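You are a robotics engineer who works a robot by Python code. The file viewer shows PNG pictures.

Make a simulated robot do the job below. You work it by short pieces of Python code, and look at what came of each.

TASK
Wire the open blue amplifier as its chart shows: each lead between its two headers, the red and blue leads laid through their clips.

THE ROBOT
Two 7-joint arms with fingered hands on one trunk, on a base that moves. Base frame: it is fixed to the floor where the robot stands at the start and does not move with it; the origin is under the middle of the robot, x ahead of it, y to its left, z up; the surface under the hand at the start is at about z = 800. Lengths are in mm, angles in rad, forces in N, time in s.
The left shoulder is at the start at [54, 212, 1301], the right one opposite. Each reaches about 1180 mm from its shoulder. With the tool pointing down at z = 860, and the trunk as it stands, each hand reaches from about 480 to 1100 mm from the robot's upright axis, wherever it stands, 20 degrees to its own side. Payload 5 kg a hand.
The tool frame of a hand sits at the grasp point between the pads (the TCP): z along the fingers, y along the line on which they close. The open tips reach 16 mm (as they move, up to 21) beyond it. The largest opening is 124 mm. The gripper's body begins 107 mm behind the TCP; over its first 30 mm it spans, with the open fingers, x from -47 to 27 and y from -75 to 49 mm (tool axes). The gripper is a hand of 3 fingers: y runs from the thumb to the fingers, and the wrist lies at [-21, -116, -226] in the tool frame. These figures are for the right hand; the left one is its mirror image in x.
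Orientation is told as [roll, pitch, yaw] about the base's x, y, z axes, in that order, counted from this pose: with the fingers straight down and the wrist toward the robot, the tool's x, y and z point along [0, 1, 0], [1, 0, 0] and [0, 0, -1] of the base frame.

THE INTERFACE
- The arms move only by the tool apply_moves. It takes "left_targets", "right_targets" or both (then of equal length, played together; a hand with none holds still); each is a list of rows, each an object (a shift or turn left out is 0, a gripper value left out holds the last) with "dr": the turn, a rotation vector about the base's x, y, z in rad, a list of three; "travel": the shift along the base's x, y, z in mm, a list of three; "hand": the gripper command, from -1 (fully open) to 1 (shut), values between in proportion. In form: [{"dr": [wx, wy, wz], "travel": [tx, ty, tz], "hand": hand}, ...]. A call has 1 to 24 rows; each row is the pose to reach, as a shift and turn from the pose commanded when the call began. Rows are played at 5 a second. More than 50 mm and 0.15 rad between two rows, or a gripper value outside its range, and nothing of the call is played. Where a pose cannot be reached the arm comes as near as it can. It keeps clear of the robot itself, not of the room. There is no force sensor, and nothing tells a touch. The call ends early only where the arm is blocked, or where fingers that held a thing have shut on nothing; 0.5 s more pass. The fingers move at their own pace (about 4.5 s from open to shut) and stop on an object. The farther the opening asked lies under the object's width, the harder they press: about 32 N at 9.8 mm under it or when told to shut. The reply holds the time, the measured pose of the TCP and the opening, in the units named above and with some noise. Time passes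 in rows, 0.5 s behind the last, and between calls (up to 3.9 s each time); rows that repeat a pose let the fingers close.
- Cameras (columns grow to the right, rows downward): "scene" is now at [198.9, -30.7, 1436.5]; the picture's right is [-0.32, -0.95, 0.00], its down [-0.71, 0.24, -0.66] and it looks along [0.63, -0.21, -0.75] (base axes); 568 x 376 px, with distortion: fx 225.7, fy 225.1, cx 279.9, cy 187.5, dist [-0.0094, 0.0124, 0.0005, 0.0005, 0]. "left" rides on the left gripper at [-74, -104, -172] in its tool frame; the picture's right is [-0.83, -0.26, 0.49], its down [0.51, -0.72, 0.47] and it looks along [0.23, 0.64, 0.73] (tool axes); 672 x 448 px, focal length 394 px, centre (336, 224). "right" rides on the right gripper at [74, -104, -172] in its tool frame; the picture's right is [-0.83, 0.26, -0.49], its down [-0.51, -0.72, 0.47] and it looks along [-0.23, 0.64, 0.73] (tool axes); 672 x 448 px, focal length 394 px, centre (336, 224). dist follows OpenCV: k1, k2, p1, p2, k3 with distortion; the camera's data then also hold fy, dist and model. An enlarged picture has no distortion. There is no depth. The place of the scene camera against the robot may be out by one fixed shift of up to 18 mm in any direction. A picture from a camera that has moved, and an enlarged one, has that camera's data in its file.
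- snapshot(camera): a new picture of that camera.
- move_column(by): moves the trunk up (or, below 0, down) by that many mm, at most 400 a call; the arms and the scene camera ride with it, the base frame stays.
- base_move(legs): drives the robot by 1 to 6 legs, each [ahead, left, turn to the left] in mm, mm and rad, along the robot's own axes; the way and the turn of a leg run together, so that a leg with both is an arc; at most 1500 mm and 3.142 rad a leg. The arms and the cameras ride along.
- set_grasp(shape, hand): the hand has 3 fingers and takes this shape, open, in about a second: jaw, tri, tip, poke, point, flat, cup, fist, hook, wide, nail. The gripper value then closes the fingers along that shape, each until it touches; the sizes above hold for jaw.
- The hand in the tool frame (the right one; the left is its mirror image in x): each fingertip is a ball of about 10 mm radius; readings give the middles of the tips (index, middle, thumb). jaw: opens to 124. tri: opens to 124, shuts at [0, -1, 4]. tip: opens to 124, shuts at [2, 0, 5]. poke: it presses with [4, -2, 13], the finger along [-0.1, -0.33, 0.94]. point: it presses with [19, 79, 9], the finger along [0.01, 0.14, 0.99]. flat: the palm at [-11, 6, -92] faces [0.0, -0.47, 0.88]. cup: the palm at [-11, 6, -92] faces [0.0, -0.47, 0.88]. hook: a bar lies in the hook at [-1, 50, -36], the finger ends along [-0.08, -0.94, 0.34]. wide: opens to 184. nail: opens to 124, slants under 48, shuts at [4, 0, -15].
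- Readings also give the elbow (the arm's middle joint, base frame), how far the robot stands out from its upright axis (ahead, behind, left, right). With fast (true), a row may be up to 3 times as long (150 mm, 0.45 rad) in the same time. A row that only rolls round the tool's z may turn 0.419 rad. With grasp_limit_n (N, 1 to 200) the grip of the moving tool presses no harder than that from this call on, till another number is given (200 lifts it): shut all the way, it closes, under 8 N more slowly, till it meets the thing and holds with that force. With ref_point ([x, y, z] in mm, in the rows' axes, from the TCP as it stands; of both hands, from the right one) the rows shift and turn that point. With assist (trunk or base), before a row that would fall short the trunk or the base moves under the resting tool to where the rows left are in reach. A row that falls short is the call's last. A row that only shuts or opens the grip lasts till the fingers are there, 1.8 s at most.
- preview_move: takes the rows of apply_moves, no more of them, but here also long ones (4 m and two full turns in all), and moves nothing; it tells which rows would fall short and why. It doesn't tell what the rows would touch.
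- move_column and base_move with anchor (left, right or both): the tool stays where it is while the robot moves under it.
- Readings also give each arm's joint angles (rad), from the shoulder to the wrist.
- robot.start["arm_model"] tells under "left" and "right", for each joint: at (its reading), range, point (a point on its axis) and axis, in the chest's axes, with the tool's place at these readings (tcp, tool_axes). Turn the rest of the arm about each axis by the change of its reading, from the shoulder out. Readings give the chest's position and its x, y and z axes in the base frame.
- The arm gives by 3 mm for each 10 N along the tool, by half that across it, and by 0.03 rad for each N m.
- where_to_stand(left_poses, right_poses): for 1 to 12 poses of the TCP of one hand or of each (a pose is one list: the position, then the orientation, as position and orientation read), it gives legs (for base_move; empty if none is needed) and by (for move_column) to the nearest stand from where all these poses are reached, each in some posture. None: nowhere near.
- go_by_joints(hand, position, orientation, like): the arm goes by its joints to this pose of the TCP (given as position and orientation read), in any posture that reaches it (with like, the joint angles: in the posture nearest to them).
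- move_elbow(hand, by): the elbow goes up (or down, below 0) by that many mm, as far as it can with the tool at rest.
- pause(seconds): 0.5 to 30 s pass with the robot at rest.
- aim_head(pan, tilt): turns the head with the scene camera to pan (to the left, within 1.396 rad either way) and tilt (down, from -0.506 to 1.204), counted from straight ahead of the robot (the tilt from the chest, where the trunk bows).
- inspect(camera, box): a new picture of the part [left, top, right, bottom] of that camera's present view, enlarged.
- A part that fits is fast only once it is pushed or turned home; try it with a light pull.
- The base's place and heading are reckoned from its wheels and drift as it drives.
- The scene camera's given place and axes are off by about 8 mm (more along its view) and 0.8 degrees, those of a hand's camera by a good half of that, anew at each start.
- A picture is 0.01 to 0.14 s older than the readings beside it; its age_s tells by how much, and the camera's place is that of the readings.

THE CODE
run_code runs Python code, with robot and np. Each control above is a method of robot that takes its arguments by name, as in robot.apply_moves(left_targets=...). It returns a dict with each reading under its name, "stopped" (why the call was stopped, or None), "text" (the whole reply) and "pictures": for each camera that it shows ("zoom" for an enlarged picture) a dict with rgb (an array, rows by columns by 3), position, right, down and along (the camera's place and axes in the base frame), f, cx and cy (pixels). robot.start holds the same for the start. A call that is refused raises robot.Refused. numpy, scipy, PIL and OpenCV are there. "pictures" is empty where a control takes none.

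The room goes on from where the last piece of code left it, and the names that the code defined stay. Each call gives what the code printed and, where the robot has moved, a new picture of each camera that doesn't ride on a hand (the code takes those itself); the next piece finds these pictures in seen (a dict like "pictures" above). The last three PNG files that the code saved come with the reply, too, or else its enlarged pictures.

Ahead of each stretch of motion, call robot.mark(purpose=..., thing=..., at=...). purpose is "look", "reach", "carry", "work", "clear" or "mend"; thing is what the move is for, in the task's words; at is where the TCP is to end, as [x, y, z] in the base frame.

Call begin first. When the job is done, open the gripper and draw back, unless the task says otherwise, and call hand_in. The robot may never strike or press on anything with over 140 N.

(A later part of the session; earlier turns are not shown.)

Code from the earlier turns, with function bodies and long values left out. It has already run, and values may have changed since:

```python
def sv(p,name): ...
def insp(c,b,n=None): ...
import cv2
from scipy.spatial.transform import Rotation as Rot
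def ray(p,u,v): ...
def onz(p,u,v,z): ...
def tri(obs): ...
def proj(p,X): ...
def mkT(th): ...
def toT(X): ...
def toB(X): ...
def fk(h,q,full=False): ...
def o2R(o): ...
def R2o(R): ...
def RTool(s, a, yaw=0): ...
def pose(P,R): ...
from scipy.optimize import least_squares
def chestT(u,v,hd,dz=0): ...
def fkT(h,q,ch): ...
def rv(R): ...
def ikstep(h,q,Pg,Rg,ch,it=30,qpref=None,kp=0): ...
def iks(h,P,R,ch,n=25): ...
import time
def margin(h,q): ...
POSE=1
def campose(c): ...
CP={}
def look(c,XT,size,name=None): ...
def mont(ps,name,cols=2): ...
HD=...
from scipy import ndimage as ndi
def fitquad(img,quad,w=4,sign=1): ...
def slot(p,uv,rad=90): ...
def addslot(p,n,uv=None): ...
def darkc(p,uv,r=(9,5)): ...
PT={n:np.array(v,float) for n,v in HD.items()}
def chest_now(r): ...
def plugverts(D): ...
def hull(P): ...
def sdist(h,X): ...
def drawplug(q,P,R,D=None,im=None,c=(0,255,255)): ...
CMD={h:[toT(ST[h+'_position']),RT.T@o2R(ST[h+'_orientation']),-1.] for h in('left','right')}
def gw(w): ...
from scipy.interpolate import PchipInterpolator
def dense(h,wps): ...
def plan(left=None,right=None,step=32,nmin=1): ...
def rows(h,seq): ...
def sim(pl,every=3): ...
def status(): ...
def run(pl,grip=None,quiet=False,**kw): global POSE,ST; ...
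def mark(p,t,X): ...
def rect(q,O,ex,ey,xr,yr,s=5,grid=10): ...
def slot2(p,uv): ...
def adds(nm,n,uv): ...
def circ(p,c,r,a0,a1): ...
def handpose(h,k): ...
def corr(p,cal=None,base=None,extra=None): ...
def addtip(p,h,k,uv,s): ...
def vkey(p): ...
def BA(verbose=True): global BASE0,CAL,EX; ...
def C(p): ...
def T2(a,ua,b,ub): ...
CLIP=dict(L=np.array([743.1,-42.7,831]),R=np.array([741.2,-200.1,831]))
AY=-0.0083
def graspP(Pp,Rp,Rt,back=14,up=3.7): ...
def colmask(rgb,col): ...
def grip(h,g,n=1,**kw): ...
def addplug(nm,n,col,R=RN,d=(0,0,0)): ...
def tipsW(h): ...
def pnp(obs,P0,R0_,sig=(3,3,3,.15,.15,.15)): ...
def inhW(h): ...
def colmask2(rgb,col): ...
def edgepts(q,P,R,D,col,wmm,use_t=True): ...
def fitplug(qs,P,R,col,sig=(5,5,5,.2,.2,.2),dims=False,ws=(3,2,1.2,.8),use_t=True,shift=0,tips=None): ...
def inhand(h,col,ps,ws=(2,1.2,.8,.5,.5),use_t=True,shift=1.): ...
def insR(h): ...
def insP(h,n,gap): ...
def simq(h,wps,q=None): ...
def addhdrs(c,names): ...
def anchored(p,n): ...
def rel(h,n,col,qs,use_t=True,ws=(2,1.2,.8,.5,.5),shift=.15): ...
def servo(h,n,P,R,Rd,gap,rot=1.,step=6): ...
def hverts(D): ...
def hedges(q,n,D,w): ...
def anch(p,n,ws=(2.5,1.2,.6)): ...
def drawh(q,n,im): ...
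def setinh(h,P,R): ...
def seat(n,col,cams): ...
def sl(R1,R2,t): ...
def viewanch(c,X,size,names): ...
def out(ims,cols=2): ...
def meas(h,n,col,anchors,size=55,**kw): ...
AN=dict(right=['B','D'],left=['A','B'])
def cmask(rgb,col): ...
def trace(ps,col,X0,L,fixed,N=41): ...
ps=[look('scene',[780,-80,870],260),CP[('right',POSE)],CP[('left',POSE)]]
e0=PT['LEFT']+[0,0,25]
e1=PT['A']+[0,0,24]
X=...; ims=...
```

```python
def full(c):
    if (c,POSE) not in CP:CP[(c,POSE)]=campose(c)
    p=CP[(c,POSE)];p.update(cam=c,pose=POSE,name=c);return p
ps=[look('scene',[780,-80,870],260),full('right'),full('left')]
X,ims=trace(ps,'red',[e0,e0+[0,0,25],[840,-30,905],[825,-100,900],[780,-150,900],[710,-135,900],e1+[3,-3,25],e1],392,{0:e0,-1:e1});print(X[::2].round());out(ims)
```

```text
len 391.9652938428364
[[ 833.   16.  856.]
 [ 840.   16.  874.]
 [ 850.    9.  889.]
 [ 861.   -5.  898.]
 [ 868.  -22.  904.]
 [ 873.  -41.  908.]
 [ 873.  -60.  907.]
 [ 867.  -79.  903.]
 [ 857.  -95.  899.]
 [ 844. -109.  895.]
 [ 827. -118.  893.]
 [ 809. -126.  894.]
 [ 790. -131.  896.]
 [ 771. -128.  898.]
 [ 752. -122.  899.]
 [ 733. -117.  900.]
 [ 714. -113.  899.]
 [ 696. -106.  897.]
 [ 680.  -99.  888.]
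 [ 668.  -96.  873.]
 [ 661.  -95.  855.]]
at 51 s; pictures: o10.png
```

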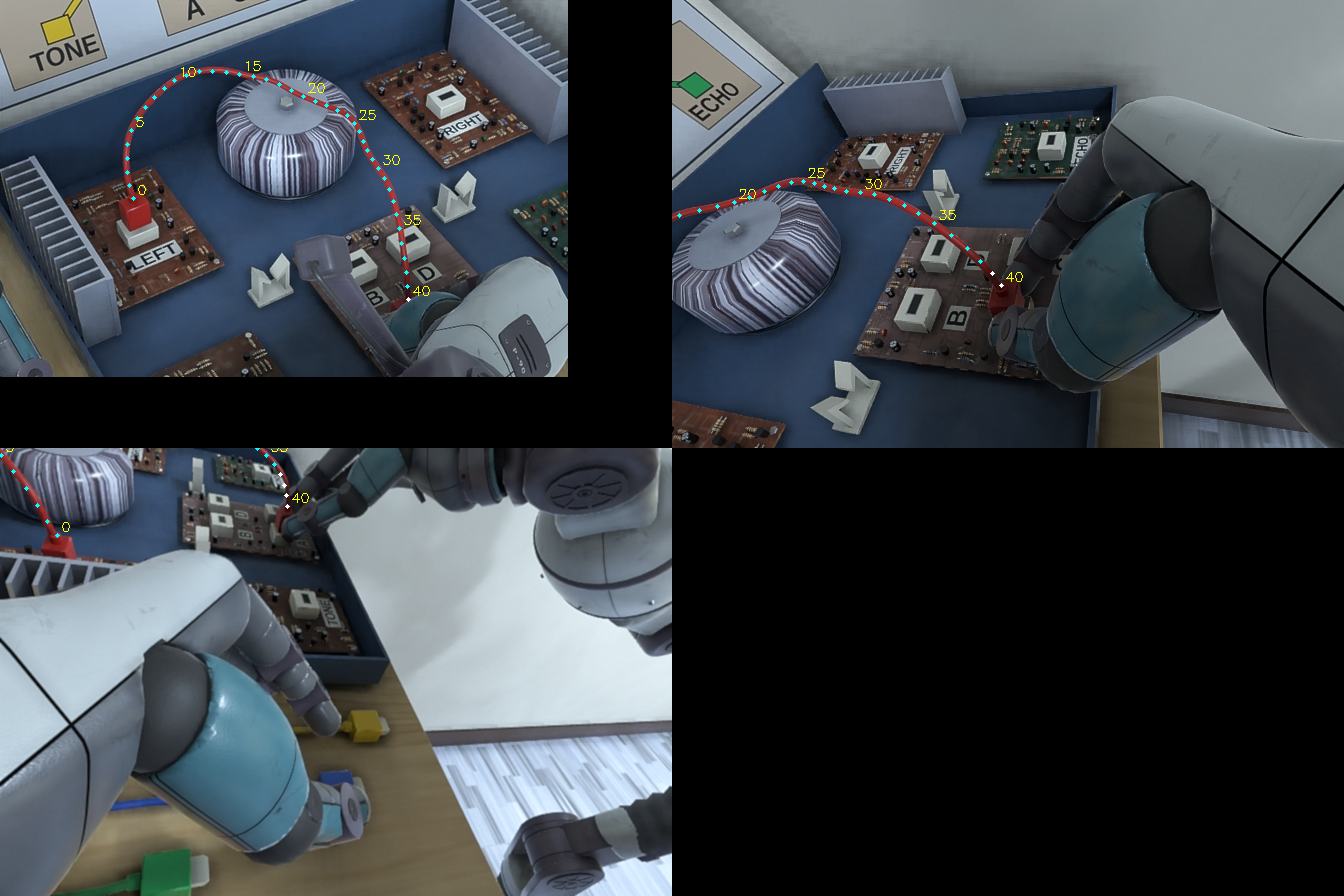

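```python
NS=26
def rodfk(x,P0,F0,l):
    # x: (...,NS*3) joint rotation vectors ; frames: column 0 is the tangent
    x=np.atleast_2d(x);B=len(x);Rs=Rot.from_rotvec(x.reshape(-1,3)).as_matrix().reshape(B,-1,3,3);F=np.broadcast_to(F0,(B,3,3));P=np.broadcast_to(P0,(B,3));Ps=[P];Fs=[]
    for i in range(Rs.shape[1]):
        F=F@Rs[:,i];Fs.append(F)
        if i<Rs.shape[1]-1:P=P+l*F[:,:,0];Ps.append(P)
    return np.stack(Ps,1),np.stack(Fs,1)
def floorz(P):
    z=np.full(P.shape[:-1],820.);r=np.hypot(P[...,0]-852,P[...,1]+119);return np.maximum(z,868-np.maximum(0,r-42)*3)
class Rod:
    def __init__(s,X,L,tw):
        s.l=L/NS;d=np.r_[0,np.cumsum(np.linalg.norm(np.diff(X,axis=0),axis=1))];Y=PchipInterpolator(d/d[-1],X)(np.linspace(0,1,NS+1));T=np.diff(Y,axis=0);T=list(T/np.linalg.norm(T,axis=1)[:,None])+[np.array([0,0,-1.])]
        s.P0=X[0];s.P1=X[-1];s.F0=np.array([[0,0,1.],[1,0,0],[0,1,0]]).T;F=s.F0;x=[]
        for t in T:
            tl=F.T@t;ax=np.cross([1,0,0],tl);r=ax/(np.linalg.norm(ax)+1e-9)*np.arccos(np.clip(tl[0],-1,1));Rj=Rot.from_rotvec(r)*Rot.from_rotvec([tw/(NS+1),0,0]);x.append(Rj.as_rotvec());F=F@Rj.as_matrix()
        s.F1=F;s.x=np.ravel(x)
    def solve(s,lg,extra=None,n=60):
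        wj=np.ones((NS+1,3));wj[0]=wj[-1]=2**.5;wj[:,0]*=.7**.5
        def rb(x):
            P,F=rodfk(x,s.P0,s.F0,s.l);x=np.atleast_2d(x)
            r=[x*wj.ravel(),np.sqrt(2*s.l**2/lg**3*np.maximum(P[...,2]-300,1)),(P[:,-1]-s.P1)*.5,(F[:,-1]-s.F1).reshape(-1,9)*8,np.maximum(0,floorz(P)-P[...,2])*.3]
            if extra:r+=extra(P,F)
            return np.concatenate(r,1)
        def jac(x):R=rb(np.vstack([x,x+1e-6*np.eye(len(x))]));return((R[1:]-R[0])/1e-6).T
        s.x=least_squares(lambda x:rb(x)[0],s.x,jac,max_nfev=n,ftol=1e-12).x;P,F=rodfk(s.x,s.P0,s.F0,s.l);return P[0],F[0]
d=np.r_[0,np.cumsum(np.linalg.norm(np.diff(X,axis=0),axis=1))];Xs=PchipInterpolator(d/d[-1],X)(np.linspace(0,1,NS+1));t=time.time()
for tw in(-2,-1,0,1,2):
    print(tw,[round(float(np.linalg.norm(Rod(X,392,tw).solve(lg,n=120)[0]-Xs,axis=1).mean()),1) for lg in(60,75,90,110)],round(time.time()-t))
    if time.time()-t>60:break
```

```text
-2 [18.3, 13.9, 36.9, 77.6] 0
-1 [20.8, 16.5, 44.4, 77.6] 1
0 [23.9, 20.2, 49.4, 77.7] 1
1 [28.6, 24.7, 51.4, 77.7] 1
2 [32.6, 29.1, 50.5, 77.7] 1
at 51 s; pictures: none, as the robot has not moved
```

```python
for tw in(-4,-3,-2): print(tw,[round(float(np.linalg.norm(Rod(X,392,tw).solve(lg,n=120)[0]-Xs,axis=1).mean()),1) for lg in(62,68,74,80)])
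def plot3(curves,name=None):
    im=np.full((520,1040,3),40,np.uint8);s=1.5
    top=lambda P:np.stack([(90-P[...,1])*s*.75+0,(920-P[...,0])*s*.75],-1)*1.33;side=lambda P:np.stack([620+(920-P[...,0])*1.3,(1020-P[...,2])*1.3+100],-1)
    for f in(top,side):
        for n in HD:cv2.circle(im,tuple(f(PT[n]).astype(int)),10,(200,200,200),1)
        for c in CLIP.values():cv2.circle(im,tuple(f(c).astype(int)),6,(255,255,0),1)
        for k,P in enumerate(curves):cv2.polylines(im,[f(P).astype(np.int32)],False,[(255,80,80),(80,255,80),(100,150,255),(255,255,0),(255,0,255),(0,255,255)][k%6],2,cv2.LINE_AA)
    return im
def carry(X,tw,lg,i,Pg,Tg,clip,steps=10,lift=20):
    r=Rod(X,392,tw);P,F=r.solve(lg);p0=(P[i]+P[i+1])/2;t0=F[i][:,0]
    for a in np.linspace(0,1,steps+1)[1:]:
        p=p0+(np.array(Pg)-p0)*[min(1,a*1.3),min(1,a*1.3),a**3];t=t0+(np.array(Tg)-t0)*min(1,a*1.3);t=t/np.linalg.norm(t)
        P,F=r.solve(lg,lambda P,F:[((P[:,i]+P[:,i+1])/2-p)*.5,(F[:,i,:,0]-t)*1.5])
    Pp=P.copy();j=np.argmin(np.linalg.norm((P[1:]+P[:-1])/2-clip,axis=1))
    P,F=r.solve(lg,lambda P,F:[((P[:,j]+P[:,j+1])/2-clip)*.5]);return Pp,P,F[j][:,0]
ims=[]
for i,du in((14,-17),(16,-17),(12,17),(14,17)):
    Pp,Pf,tj=carry(X,-2.5,70,i,CLIP['L']+[du,0,-8],[-1,0,0],CLIP['L']);print(i,du,(Pp[i-3:i+5]-CLIP['L']).round(1).tolist(),tj);ims.append(plot3([X,Pp,Pf]))
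out(ims)
```

```text
-4 [17.2, 15.4, 14.3, 13.7]
-3 [16.5, 14.5, 13.2, 12.4]
-2 [17.5, 15.4, 14.1, 12.2]
14 -17 [[32.0, -15.8, -0.1], [18.8, -10.7, -5.2], [4.9, -5.5, -7.9], [-9.6, -1.2, -8.5], [-24.4, 1.2, -7.6], [-38.3, 5.6, -3.6], [-50.7, 10.3, 3.6], [-61.5, 13.6, 13.5]] [-0.797  0.592  0.119]
16 -17 [[32.8, -16.2, -10.1], [19.0, -10.2, -11.0], [4.9, -4.9, -10.6], [-9.6, -0.9, -9.1], [-24.4, 0.9, -6.9], [-37.5, 3.3, 0.2], [-48.2, 4.7, 10.8], [-56.8, 3.6, 23.1]] [-0.763  0.404  0.504]
12 17 [[63.8, -13.2, 9.2], [51.9, -9.7, 0.7], [38.7, -5.3, -5.0], [24.4, -1.2, -7.9], [9.6, 1.2, -8.2], [-4.7, 5.7, -6.3], [-18.0, 11.2, -2.0], [-30.4, 16.5, 4.9]] [-0.797  0.592  0.119]
14 17 [[67.1, -14.3, -4.8], [53.3, -9.5, -8.4], [39.0, -4.7, -9.5], [24.5, -0.9, -8.8], [9.6, 0.9, -7.2], [-4.3, 3.5, -1.9], [-16.5, 6.0, 6.6], [-27.1, 7.2, 17.2]] [-0.763  0.404  0.504]
at 51 s; pictures: none, as the robot has not moved
```

View /workdir/runs/start0/o11.png

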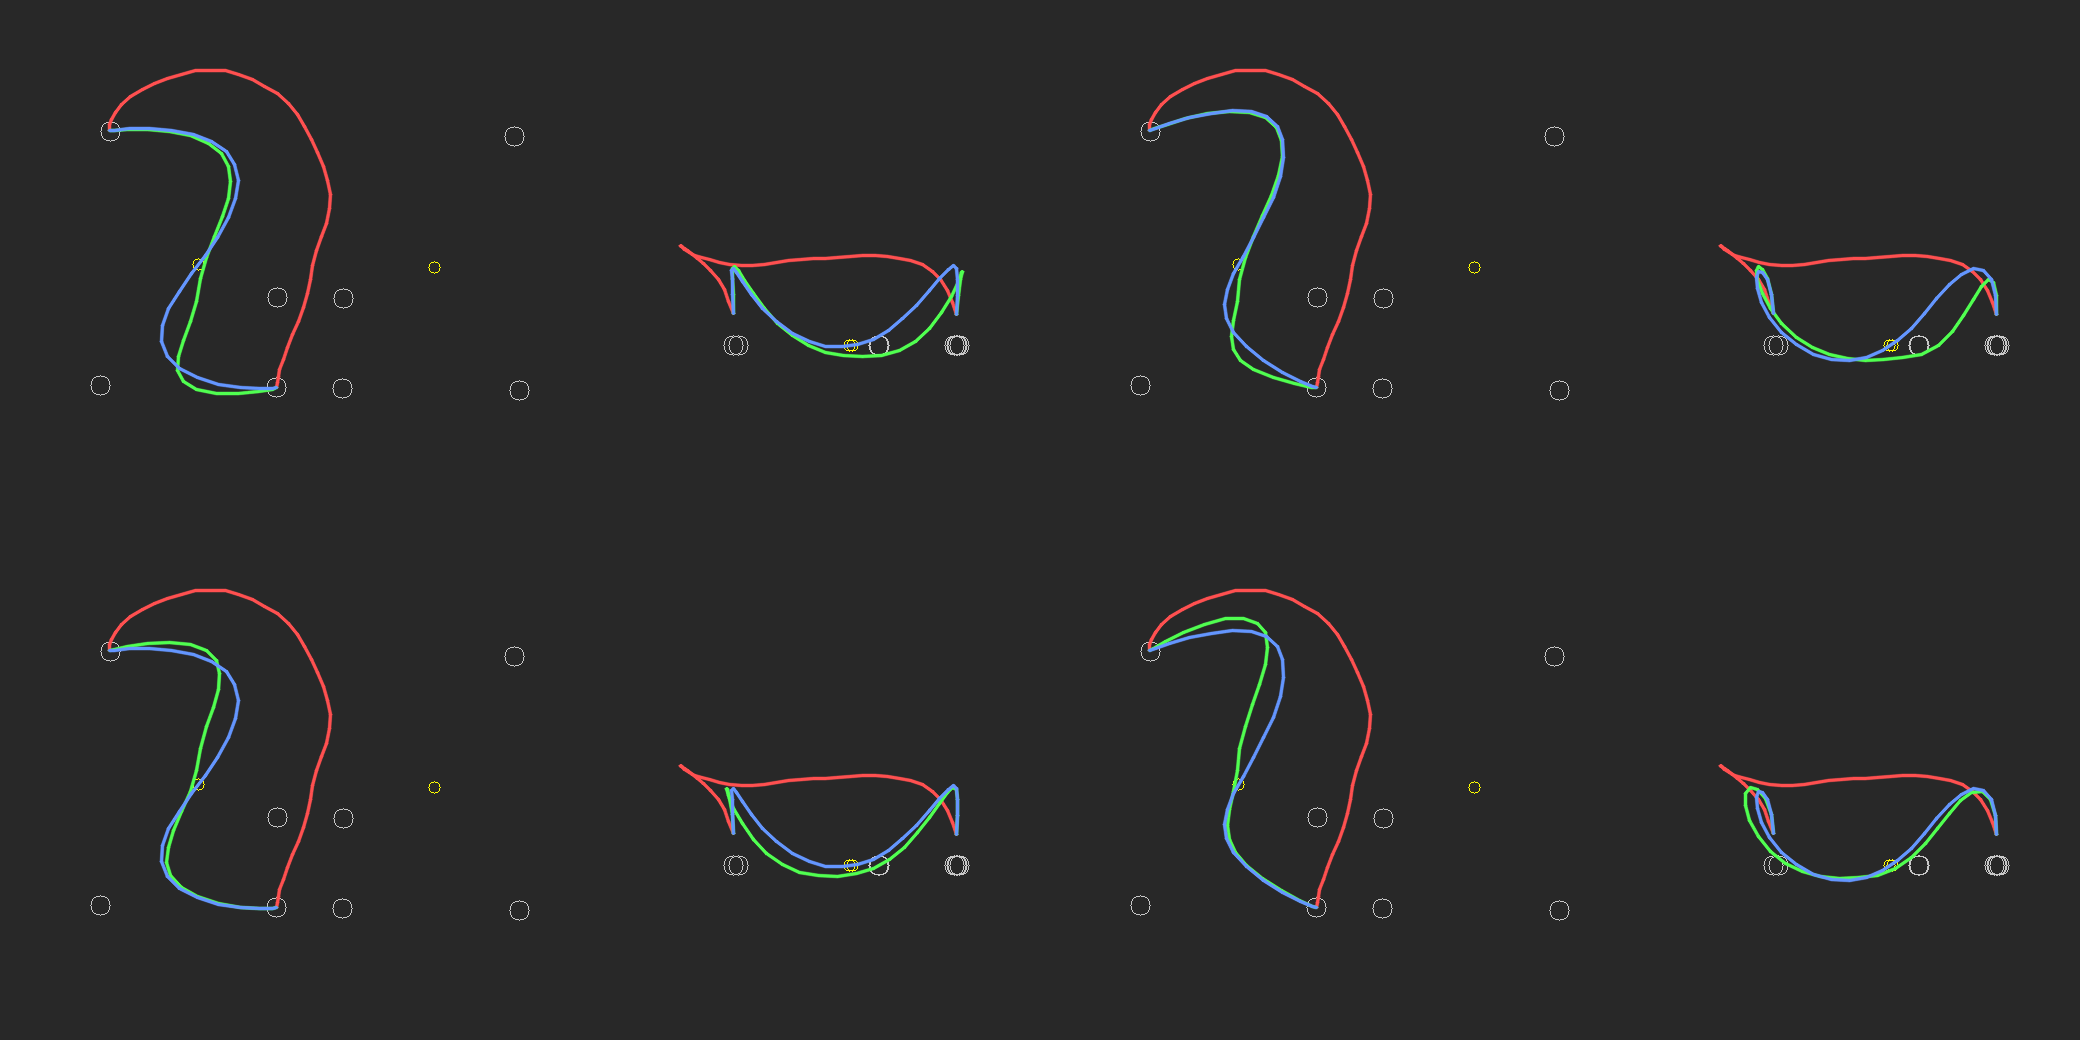

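```python
Xc=X[22]*.7+X[23]*.3;Rk=RTool(-1,20,19);K=Xc-Rk@[1,0,4.5]
Pn=CMD['right'][0]
mark('clear','red plug in header A',Pn+[-20,0,25])
grip('right',gw(25),1)
pl=plan(right=[(Pn+[-16,0,22],None),(Pn+[-5,-3,85],sl(CMD['right'][1],Rk,.3)),([740,-115,945],sl(CMD['right'][1],Rk,.8)),(K-Rk[:,2]*25,Rk)]);sim(pl)
mark('reach','middle of the red lead',K)
run(pl)
ps=[look('scene',[780,-80,870],260),look('right',Xc,130),full('left')]
X,ims=trace(ps,'red',X,392,{0:e0,-1:e1});print(X[18:28].round(1));out(ims+seat('A','red',['left'])[:1])
```

```text
left P [688.4 183.1 842.9] err [ 0.3 -0.5 -0.5] [-2.  1.  1.] w 30.7 q [ 0.98  0.36 -0.64  1.39  1.64 -1.69 -0.41] el [525. 576. 944.] j6 [871. 299. 978.] tips [-1.7, 26.4, 5.6] [0.1, -27.5, 4.4]
right P [652.6 -95.9 842.2] err [ 0.  -0.9  0.6] [ 2.  2. -1.] w 27.6 q [ 0.25  0.25 -0.24  2.21 -0.55 -1.48  1.91] el [ 88. -33. 834.] j6 [493.  30. 995.] tips [1.3, 23.4, 4.5] [-0.3, -23.7, 2.8]
t 52.2 chest [ 154.  283. 1308.] POSE 29
right 8
  2 ok [646. -98. 924.] [ 0.36  0.3  -0.21  2.35 -0.4  -1.71  1.66] el [134. -65. 841.] j6 [ 490.   14. 1092.] cam [ 599.    7. 1105.]
  5 ok [ 754. -118.  943.] [ 0.68  0.33 -0.23  2.09 -0.16 -1.8   1.38] el [ 268. -110.  880.] j6 [ 618.  -34. 1141.] cam [ 726.  -17. 1129.]
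  7 ok [ 796. -131.  921.] [ 0.75  0.34 -0.25  1.94 -0.11 -1.74  1.32] el [ 295. -116.  892.] j6 [ 666.  -53. 1126.] cam [ 772.  -29. 1108.]
every row is in reach
right fingertips at the last pose, as now bent (base frame): [[711.0, -409.0, 918.0], [676.0, -382.0, 974.0], [709.0, -362.0, 919.0]]
left P [688.6 183.2 842.9] err [ 0.5 -0.4 -0.5] [-2.  1.  1.] w 30.7 q [ 0.98  0.36 -0.64  1.39  1.64 -1.69 -0.4 ] el [526. 572. 944.] j6 [870. 300. 979.] tips [-1.7, 26.4, 5.6] [0.1, -27.5, 4.4]
right P [ 796.1 -130.4  921.3] err [ 0.5  0.3 -0.1] [ 6.  2. -3.] w 27.1 q [ 0.76  0.33 -0.24  1.94 -0.11 -1.74  1.32] el [ 294. -116.  893.] j6 [ 667.  -51. 1128.] tips [1.3, 23.4, 4.5] [-0.3, -23.7, 2.8]
t 54.3 chest [ 154.  285. 1308.] POSE 30
len 390.58052596174696
[[ 839.7 -105.6  899.4]
 [ 832.  -111.1  896.9]
 [ 823.9 -116.2  894.9]
 [ 815.3 -120.6  893.6]
 [ 806.5 -124.8  893.5]
 [ 797.7 -128.9  895. ]
 [ 788.3 -130.5  897. ]
 [ 778.8 -129.4  898.8]
 [ 769.6 -126.4  900. ]
 [ 760.6 -122.7  901.1]]
anch left [-0.14  0.2 ] 101 0.03
fit n [139, 0] rms 0.52 P [661.06 -94.94 830.98] [0. 0.] 
SEAT A left [ 0.08 -0.02 -0.06] [0.5 1.2 1.5]
at 54 s; pictures: scene, o12.png
```

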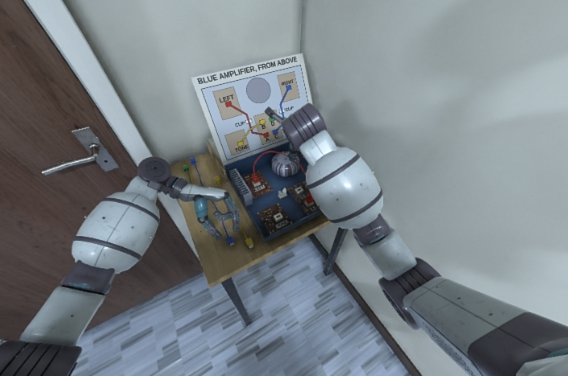

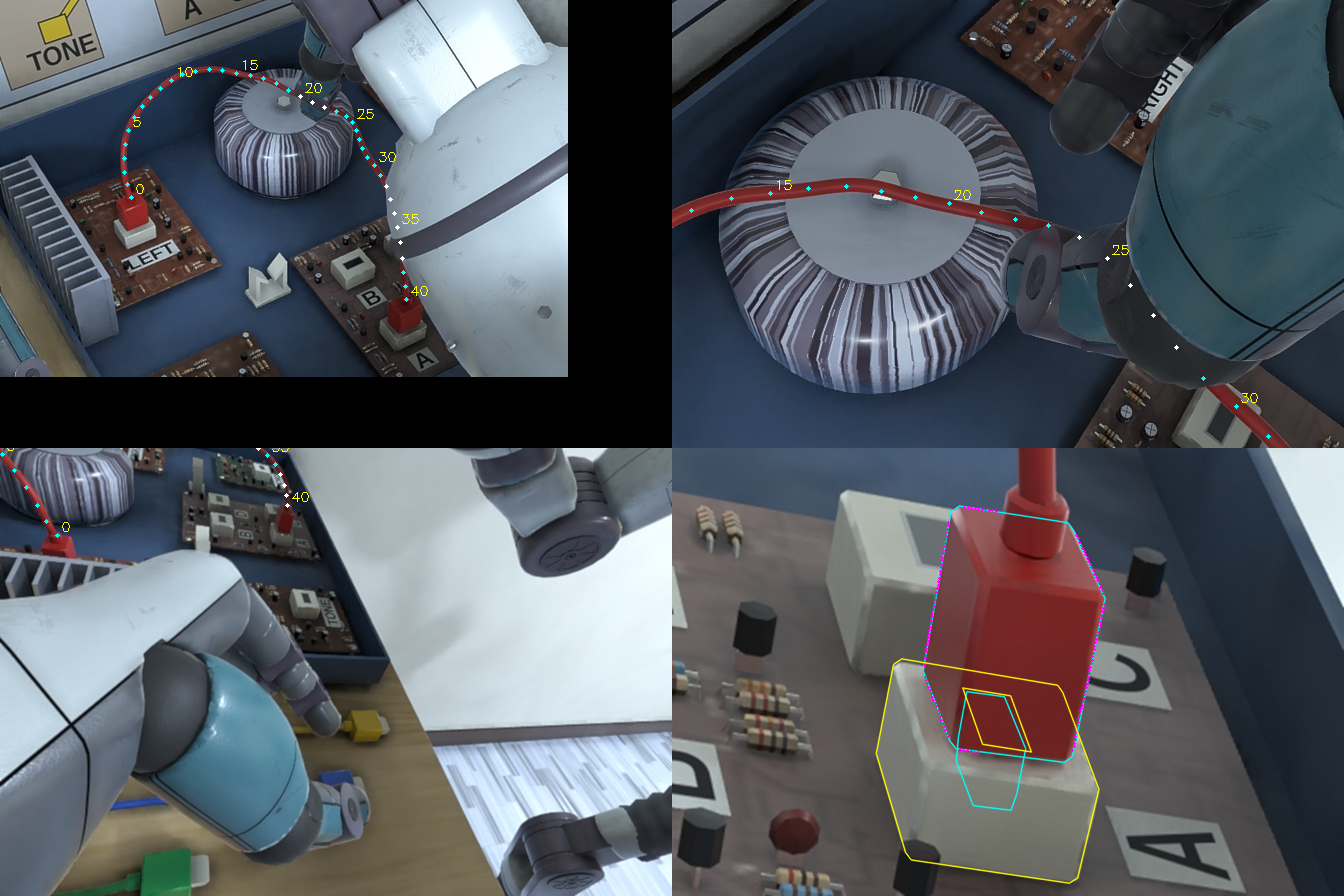

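```python
addhdrs('right',['B']);addhdrs('right',['RIGHT']);BA(False)
X,ims=trace(ps+[CP[('right',28)]],'red',X,392,{0:e0,-1:e1});print(X[20:26].round(1))
Xc=X[21]*.3+X[22]*.7;Rk=RTool(-1,20,22);K=Xc-Rk@[1,0,4.5]-[0,0,.5];print(K)
run(plan(right=[(K,Rk)],step=12),grip=dict(right=gw(16)))
a=look('right',Xc,50);b=look('scene',Xc,60)
def drawX(p,X,tips=None):
    q=C(p);im=p['rgb'].copy()
    for uv in proj(q,X):
        if abs(uv).max()<5000:cv2.circle(im,(int(uv[0]),int(uv[1])),2,(0,255,255),-1)
    for t,r in zip(tips or[],(9,10.5)):uv=proj(q,t);cv2.circle(im,(int(uv[0]),int(uv[1])),int(r*q['f']/((t-q['position'])@q['along'])),(255,255,0),1)
    return im
print(tipsW('right'));out([drawX(a,X,tipsW('right')),drawX(b,X,tipsW('right'))])
```

```text
out of view right [382.373 482.789]
r30_RIGHT [5.35 7.06] 23.54 False
cost 64.69940673917318 102 [0.524 0.429 2.541]
len 389.4778070209072
[[ 824.6 -116.   894.5]
 [ 815.6 -119.8  894.8]
 [ 806.7 -123.7  895.4]
 [ 798.  -128.   896. ]
 [ 788.6 -130.   897.5]
 [ 779.  -129.2  898.4]]
[ 807.096 -123.48   898.615]
left P [688.4 183.1 842.9] err [ 0.3 -0.5 -0.5] [-2.  1.  1.] w 30.7 q [ 0.98  0.36 -0.64  1.39  1.64 -1.69 -0.4 ] el [526. 572. 944.] j6 [870. 300. 979.] tips [-1.7, 26.4, 5.6] [0.1, -27.5, 4.4]
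right P [ 806.6 -123.   898.9] err [-0.5  0.5  0.3] [ 3.  2. -5.] w 17.9 q [ 0.74  0.33 -0.26  1.9  -0.1  -1.67  1.31] el [ 289. -111.  889.] j6 [ 674.  -51. 1104.] tips [3.0, 11.6, 3.0] [1.1, -12.7, 1.4]
t 55.3 chest [ 154.  284. 1308.] POSE 31
[array([ 814.89 , -132.604,  897.117]), array([ 803.739, -110.892,  898.07 ])]
at 56 s; pictures: scene, o13.png
```

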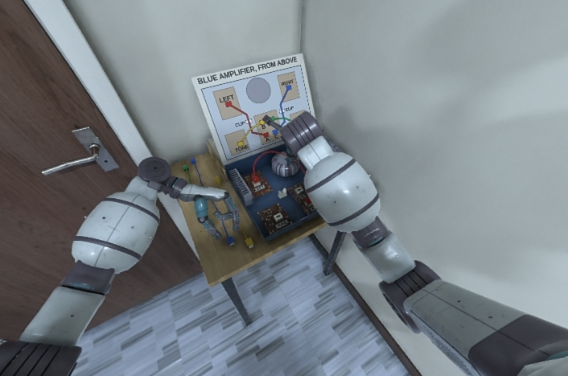

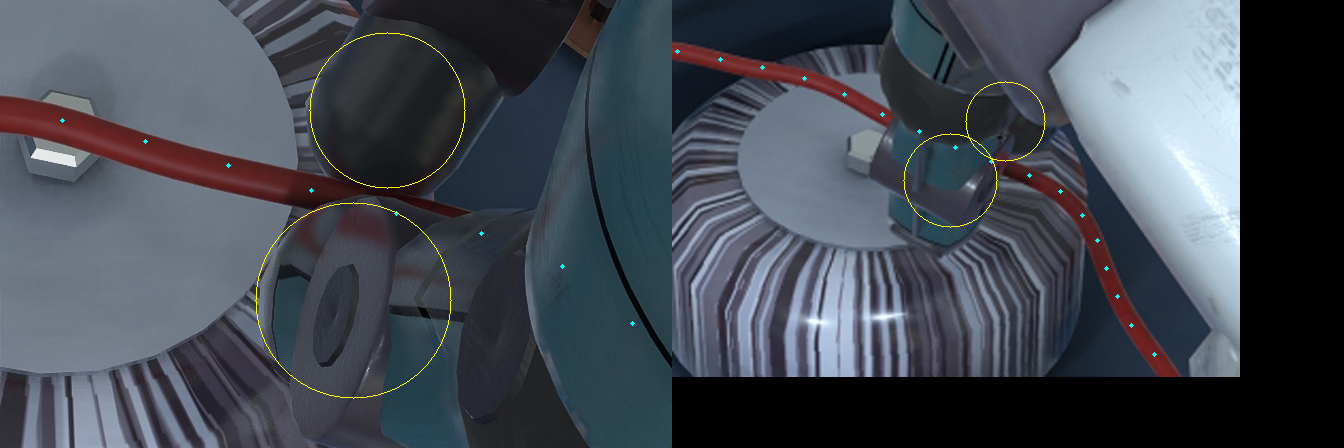

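```python
run(plan(right=[(CMD['right'][0]+[0,0,-3],None)]))
grip('right',1.0,1,grasp_limit_n=10)
a=look('right',Xc,50);b=look('scene',Xc,60);print(tipsW('right'));out([drawX(a,X,tipsW('right')),drawX(b,X,tipsW('right'))])
```

```text
left P [688.3 183.2 842.9] err [ 0.2 -0.4 -0.5] [-2.  1.  1.] w 30.7 q [ 0.98  0.36 -0.64  1.39  1.64 -1.69 -0.4 ] el [526. 572. 944.] j6 [870. 300. 978.] tips [-1.7, 26.4, 5.6] [0.1, -27.5, 4.4]
right P [ 807.6 -123.3  895.7] err [0.5 0.2 0.1] [ 3.  2. -5.] w 13.7 q [ 0.74  0.33 -0.26  1.9  -0.1  -1.66  1.31] el [ 291. -109.  885.] j6 [ 673.  -50. 1102.] tips [2.3, 18.1, 5.6] [-0.2, -19.0, 3.9]
t 56.5 chest [ 154.  284. 1308.] POSE 32
left P [688.4 183.1 842.9] err [ 0.3 -0.5 -0.5] [-2.  1.  1.] w 30.7 q [ 0.98  0.36 -0.64  1.39  1.64 -1.69 -0.4 ] el [526. 572. 944.] j6 [870. 300. 978.] tips [-1.7, 26.4, 5.6] [0.1, -27.5, 4.4]
right P [ 807.6 -123.3  895.7] err [0.5 0.2 0.1] [ 3.  2. -5.] w 0.0 q [ 0.74  0.33 -0.26  1.9  -0.1  -1.66  1.31] el [ 291. -109.  885.] j6 [ 673.  -50. 1102.] tips [4.1, 7.5, 6.2] [0.6, -9.7, 4.1]
t 57.6 chest [ 154.  284. 1308.] POSE 33
[array([ 815.828, -128.141,  891.388]), array([ 805.747, -113.645,  892.237])]
at 58 s; pictures: scene, o14.png
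```

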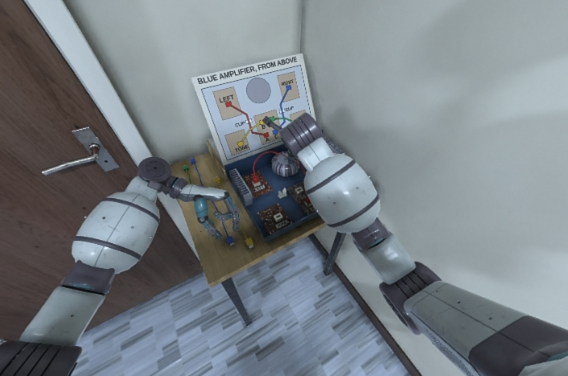

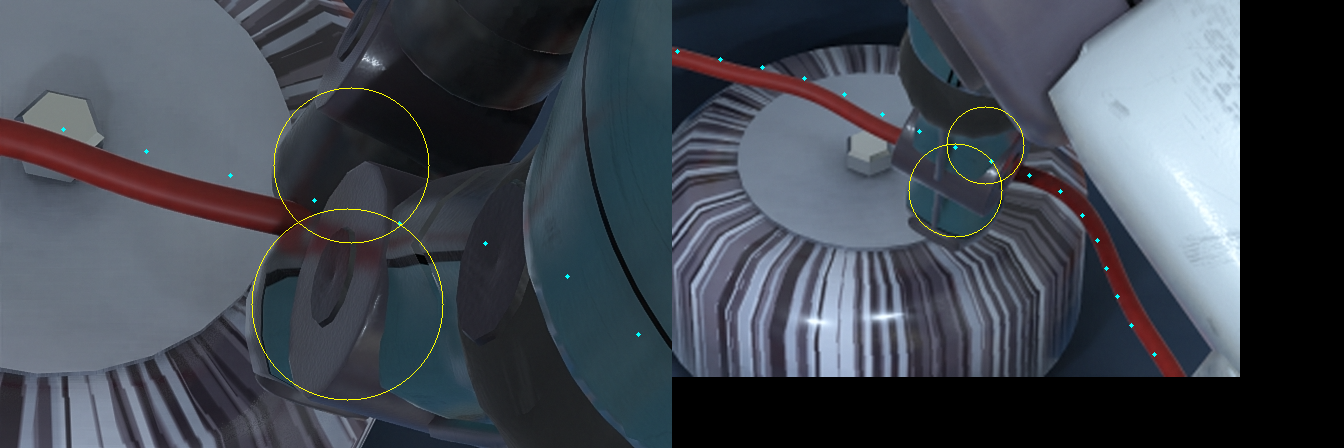

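```python
cl=np.array([T2('s2_clipL',ua,'l2_clipL',ub)[0] for ua,ub in[((214,114),(276,141)),((237,146),(355,166)),((310,71),(271,56)),((333,101),(350,81))]]);print(cl)
cr=np.array([T2('s2_clipR',ua,'r2_clipR',ub)[0] for ua,ub in[((260,100),(327,39)),((371,88),(522,177))]]);print(cr)
CLIP=dict(L=cl.mean(0)-[0,0,10.5],R=cr.mean(0)-[0,0,10.5]);print(CLIP)
TP=np.array([2.3,-1,5.1])
Kh=CLIP['L']+[-20,0,20]-Rk@TP
mark('carry','red lead into its clip',Kh-[0,0,27])
run(plan(right=[([785,-100,897],Rk),(Kh+[6,-4,22],Rk),(Kh,Rk)],step=16))
ps=[look('scene',[770,-50,860],260),look('right',CLIP['L'],70),look('left',CLIP['L']+[0,0,10],90),look('scene',CLIP['L']+[0,0,10],70),full('right'),full('left')];out(ps)
```

```text
[[746.7 -27.8 842.5]
 [736.9 -27.7 842.3]
 [746.6 -51.9 842.4]
 [736.6 -51.6 842.7]]
[[ 744.2 -184.3  842.3]
 [ 734.2 -208.1  842.6]]
{'L': array([741.7  , -39.75 , 831.975]), 'R': array([ 739.2 , -196.2 ,  831.95])}
left P [688.4 183.  842.9] err [ 0.3 -0.6 -0.5] [-2.  1.  1.] w 30.7 q [ 0.98  0.36 -0.64  1.39  1.64 -1.69 -0.41] el [526. 572. 944.] j6 [870. 300. 978.] tips [-1.7, 26.4, 5.6] [0.1, -27.5, 4.4]
right P [719.  -42.8 856.2] err [ 0.5 -0.6  0.2] [1. 0. 4.] w 0.0 q [ 0.54  0.31 -0.34  2.11 -0.21 -1.71  1.4 ] el [210. -83. 853.] j6 [ 585.   29. 1062.] tips [2.4, 8.0, 5.5] [-0.2, -8.1, 3.9]
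t 59.9 chest [ 154.  284. 1309.] POSE 34
at 60 s; pictures: scene, o15.png
```

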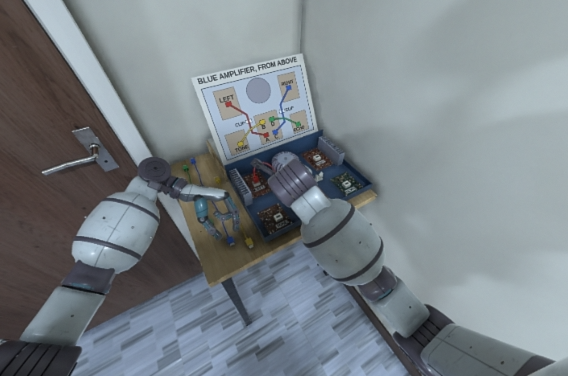

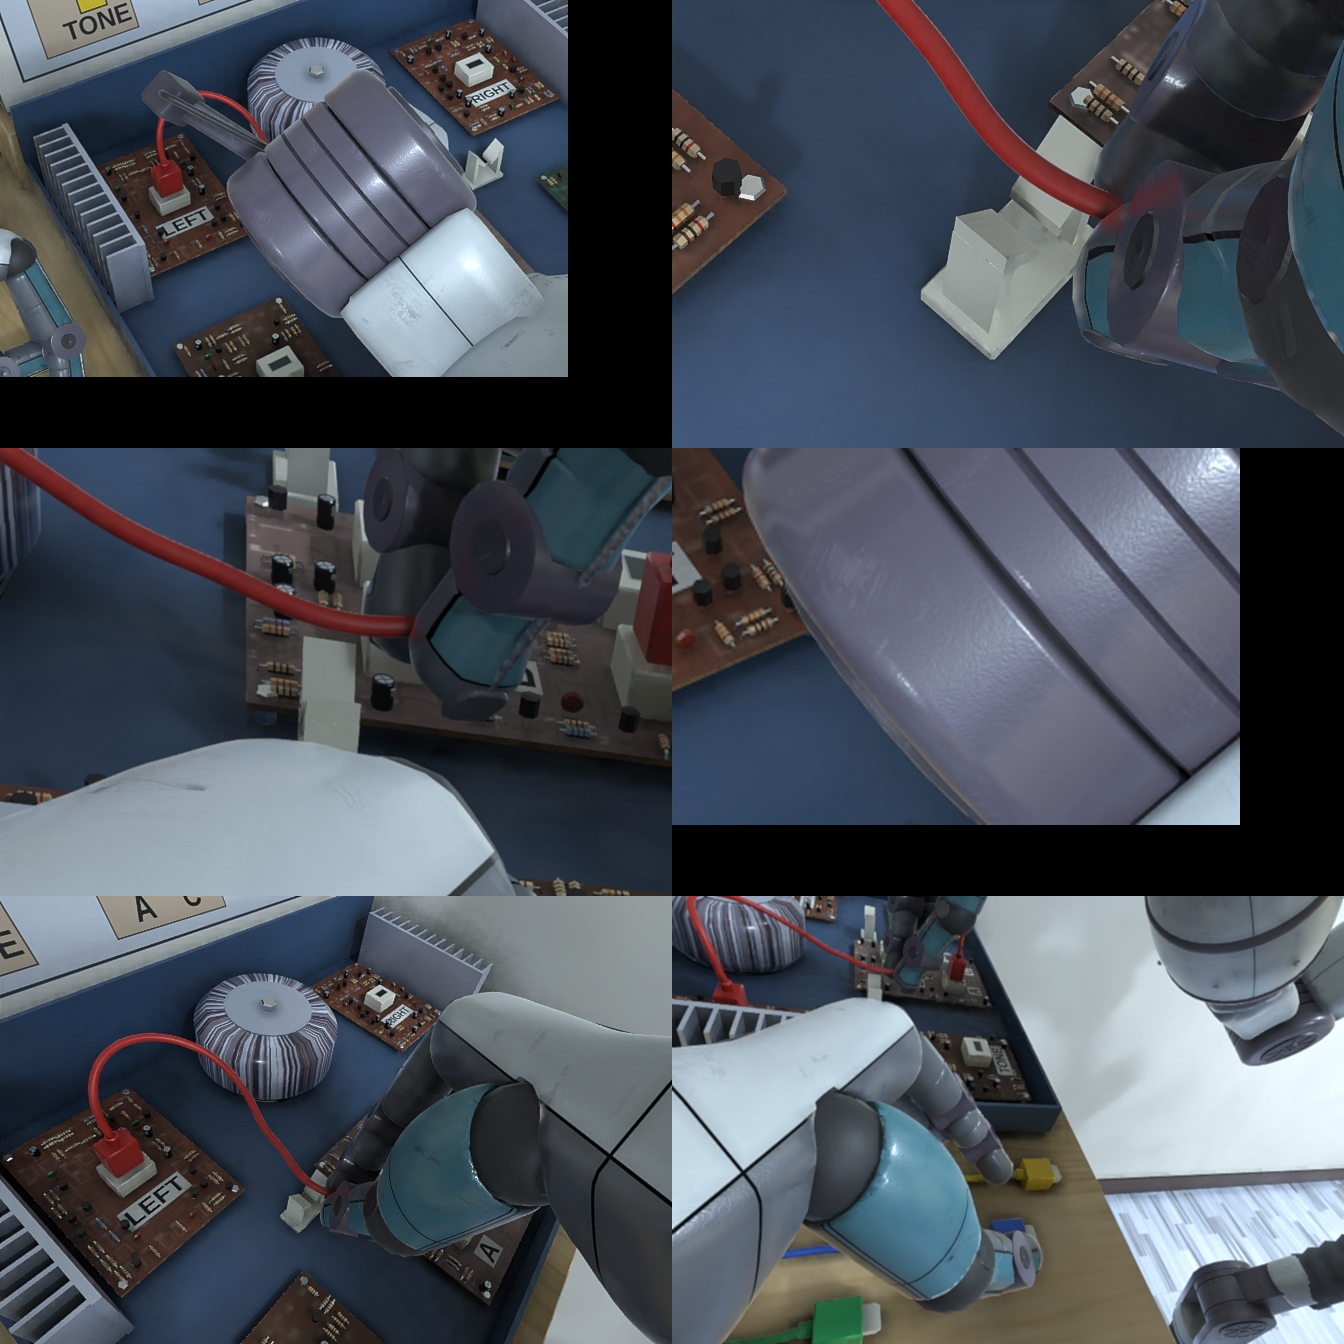

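```python
def clipmodel(k):
    c=CLIP[k];M=mkT(AY);L=[]
    for du in(-5,5):
        for s in(-1,1):L.append(c+np.array([[du,s*12,-16.5],[du,s*12,10.5],[du,s*2.3,0]])@M.T)
    for s in(-1,1):
        for v,z in((12,10.5),(2.3,0)):L.append(c+np.array([[-5,s*v,z],[5,s*v,z]])@M.T)
    return L
def anchpts(p,pairs):
    q=C(p);d=np.mean([(np.array(uv)-proj(q,X))*((X-q['position'])@q['along'])/q['f'] for X,uv in pairs],0);print('shift',d.round(2));q['position']=q['position']-d[0]*q['right']-d[1]*q['down'];return q
def section(qs,col,k,dus=(-10,-5,0,5,10,20)):
    c=CLIP[k];V,Zz=np.meshgrid(np.arange(-30,30,.2),np.arange(-22,45,.2));D=[]
    for q in qs:
        m=ndi.binary_closing(colmask(q['rgb'],col) if col!='blue' else cmask(q['rgb'],col),iterations=2);D.append(ndi.gaussian_filter(ndi.distance_transform_edt(m),1.5)*((c-q['position'])@q['along'])/q['f'])
    for du in dus:
        P=c+np.stack([V*0+du,V,Zz],-1);S=[]
        for q,d in zip(qs,D):uv=proj(q,P)-.5;S.append(np.minimum(2.2,ndi.map_coordinates(d,[uv[...,1],uv[...,0]],order=1)))
        S=np.array(S);i=np.unravel_index((S.sum(0)+S.min(0)).argmax(),V.shape);print(du,'v',round(V[i],1),'z',round(Zz[i],1),S[:,i[0],i[1]].round(1))
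def drawclip(q,k):
    im=q['rgb'].copy()
    for l in clipmodel(k):cv2.polylines(im,[((proj(q,l)-.5)*16).astype(np.int32)],False,(255,255,0),1,cv2.LINE_AA,4)
    return im
qr=anchpts(ps[1],[(cl[0],(284,216)),(cl[1],(335,256)),(cl[2],(391,116))]);ql=anchpts(ps[2],[(cl[0],(306,248)),(cl[1],(360,254)),(cl[2],(303,189))])
section([qr,ql],'red','L');print([t-CLIP['L'] for t in tipsW('right')]);out([drawclip(qr,'L'),drawclip(ql,'L')])
```

```text
shift [0.26 1.24]
shift [-0.41  0.24]
-10 v 2.8 z 22.6 [1.9 2. ]
-5 v 3.8 z 22.4 [1.9 1.9]
0 v 4.6 z 23.0 [1.9 1.9]
5 v 4.4 z 23.6 [2.  1.8]
10 v 3.6 z 24.4 [1.9 1.9]
20 v 1.6 z 27.0 [1.9 1.8]
[array([-15.955,  -8.562,  19.947]), array([-24.811,   5.211,  20.577])]
at 60 s; pictures: o16.png
```

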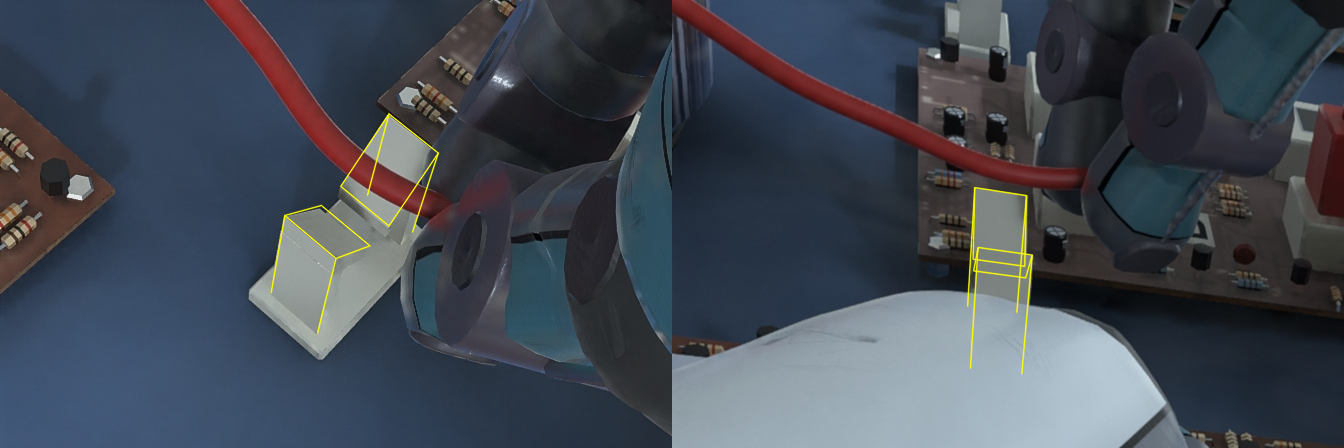

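```python
def about(h,dP,R,tp=TP): return (CMD[h][0]+CMD[h][1]@tp+np.array(dP)-R@tp,R)
Rk2=RTool(-1,12,22)
run(plan(right=[about('right',[-2,-4,-10],Rk2),about('right',[-2.5,-4.3,-27.5],Rk2)],step=7))
ps=[look('right',CLIP['L'],60),look('left',CLIP['L']+[0,0,5],70),look('scene',CLIP['L']+[0,0,10],70),full('right')];out(ps)
print([t-CLIP['L'] for t in tipsW('right')])
```

```text
left P [688.4 183.1 843. ] err [ 0.3 -0.5 -0.4] [-2.  1.  1.] w 30.7 q [ 0.98  0.36 -0.64  1.39  1.64 -1.69 -0.4 ] el [526. 572. 944.] j6 [870. 300. 978.] tips [-1.7, 26.4, 5.6] [0.1, -27.5, 4.4]
right P [716.5 -47.1 828.7] err [-0.  -0.9 -0.3] [ 1. -2.  3.] w 0.0 q [ 0.58  0.31 -0.39  2.03 -0.23 -1.78  1.36] el [225. -86. 856.] j6 [ 609.   36. 1045.] tips [2.4, 8.0, 5.5] [-0.2, -8.1, 3.9]
t 62.2 chest [ 154.  284. 1308.] POSE 35
[array([-18.773, -13.052,  -7.829]), array([-27.512,   0.773,  -6.812])]
at 62 s; pictures: scene, o17.png
```

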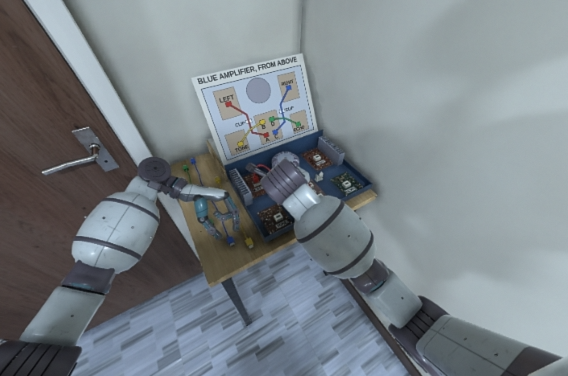

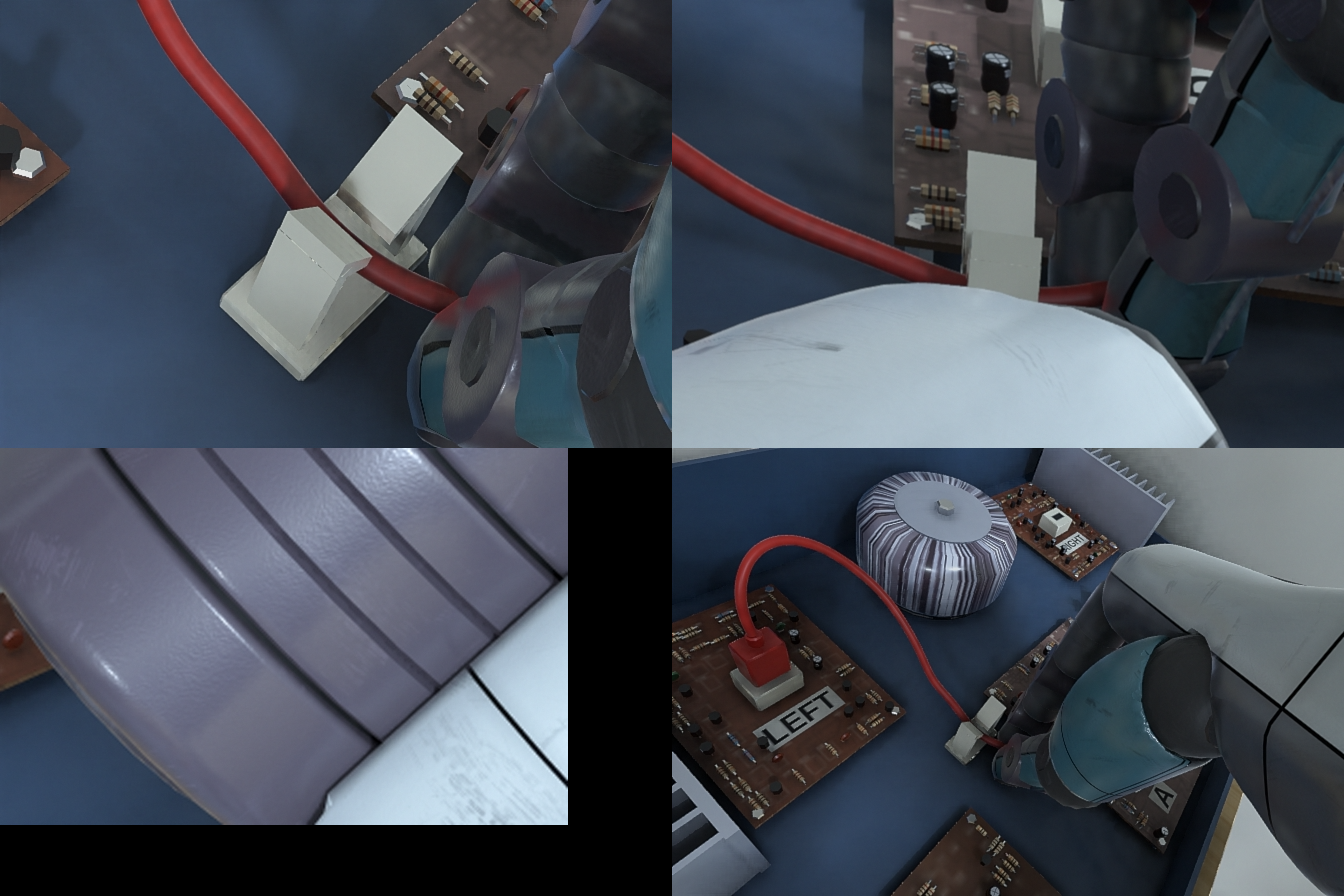

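```python
qr=anchpts(ps[0],[(cl[0],(288,211)),(cl[1],(345,263)),(cl[2],(409,104))]);ql=anchpts(ps[1],[(cl[0],(299,231)),(cl[1],(371,238)),(cl[2],(296,151))])
section([qr,ql],'red','L',(-10,-7,8,12))
Rk3=RTool(-1,14,-5)
run(plan(right=[about('right',[-1,3,1],Rk3)],step=30))
ps=[look('right',CLIP['L'],60),look('left',CLIP['L']+[0,0,5],70)];out([drawclip(C(p),'L') for p in ps]+ps)
section([C(p) for p in ps],'red','L',(-14,-10,-7,0,8,12,20));print([t-CLIP['L'] for t in tipsW('right')])
```

```text
shift [0.24 1.45]
shift [-0.36  0.5 ]
-10 v 0.4 z -4.6 [1.6 0.8]
-7 v 1.0 z -4.8 [1.6 0.6]
8 v 1.2 z -4.0 [1.2 0.9]
12 v 0.8 z -3.8 [1.7 1.5]
left P [688.4 183.1 842.9] err [ 0.3 -0.5 -0.5] [-2.  1.  1.] w 30.7 q [ 0.98  0.36 -0.64  1.39  1.64 -1.69 -0.41] el [526. 572. 944.] j6 [870. 300. 978.] tips [-1.7, 26.4, 5.6] [0.1, -27.5, 4.4]
right P [714.4 -41.4 829.2] err [-0.3  0.3 -0.7] [ 6. -1. -3.] w 0.0 q [ 0.62  0.15 -0.38  1.94 -0.5  -2.    1.64] el [263. -17. 850.] j6 [ 650.   81. 1045.] tips [4.1, 7.1, 6.5] [0.6, -7.7, 4.7]
t 63.7 chest [ 154.  284. 1309.] POSE 36
-14 v 0.2 z -4.4 [1.5 0.8]
-10 v -0.0 z -5.0 [1.5 1.2]
-7 v -0.2 z -5.2 [1.5 1. ]
0 v 26.4 z 44.6 [1.1 0. ]
8 v -3.2 z -3.6 [1.6 1.3]
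12 v -4.2 z -2.6 [1.7 1.5]
20 v -5.2 z -0.0 [1.8 1.7]
[array([-22.13 ,  -9.398,  -7.639]), array([-24.614,   5.681,  -6.652])]
at 64 s; pictures: scene, o18.png
```

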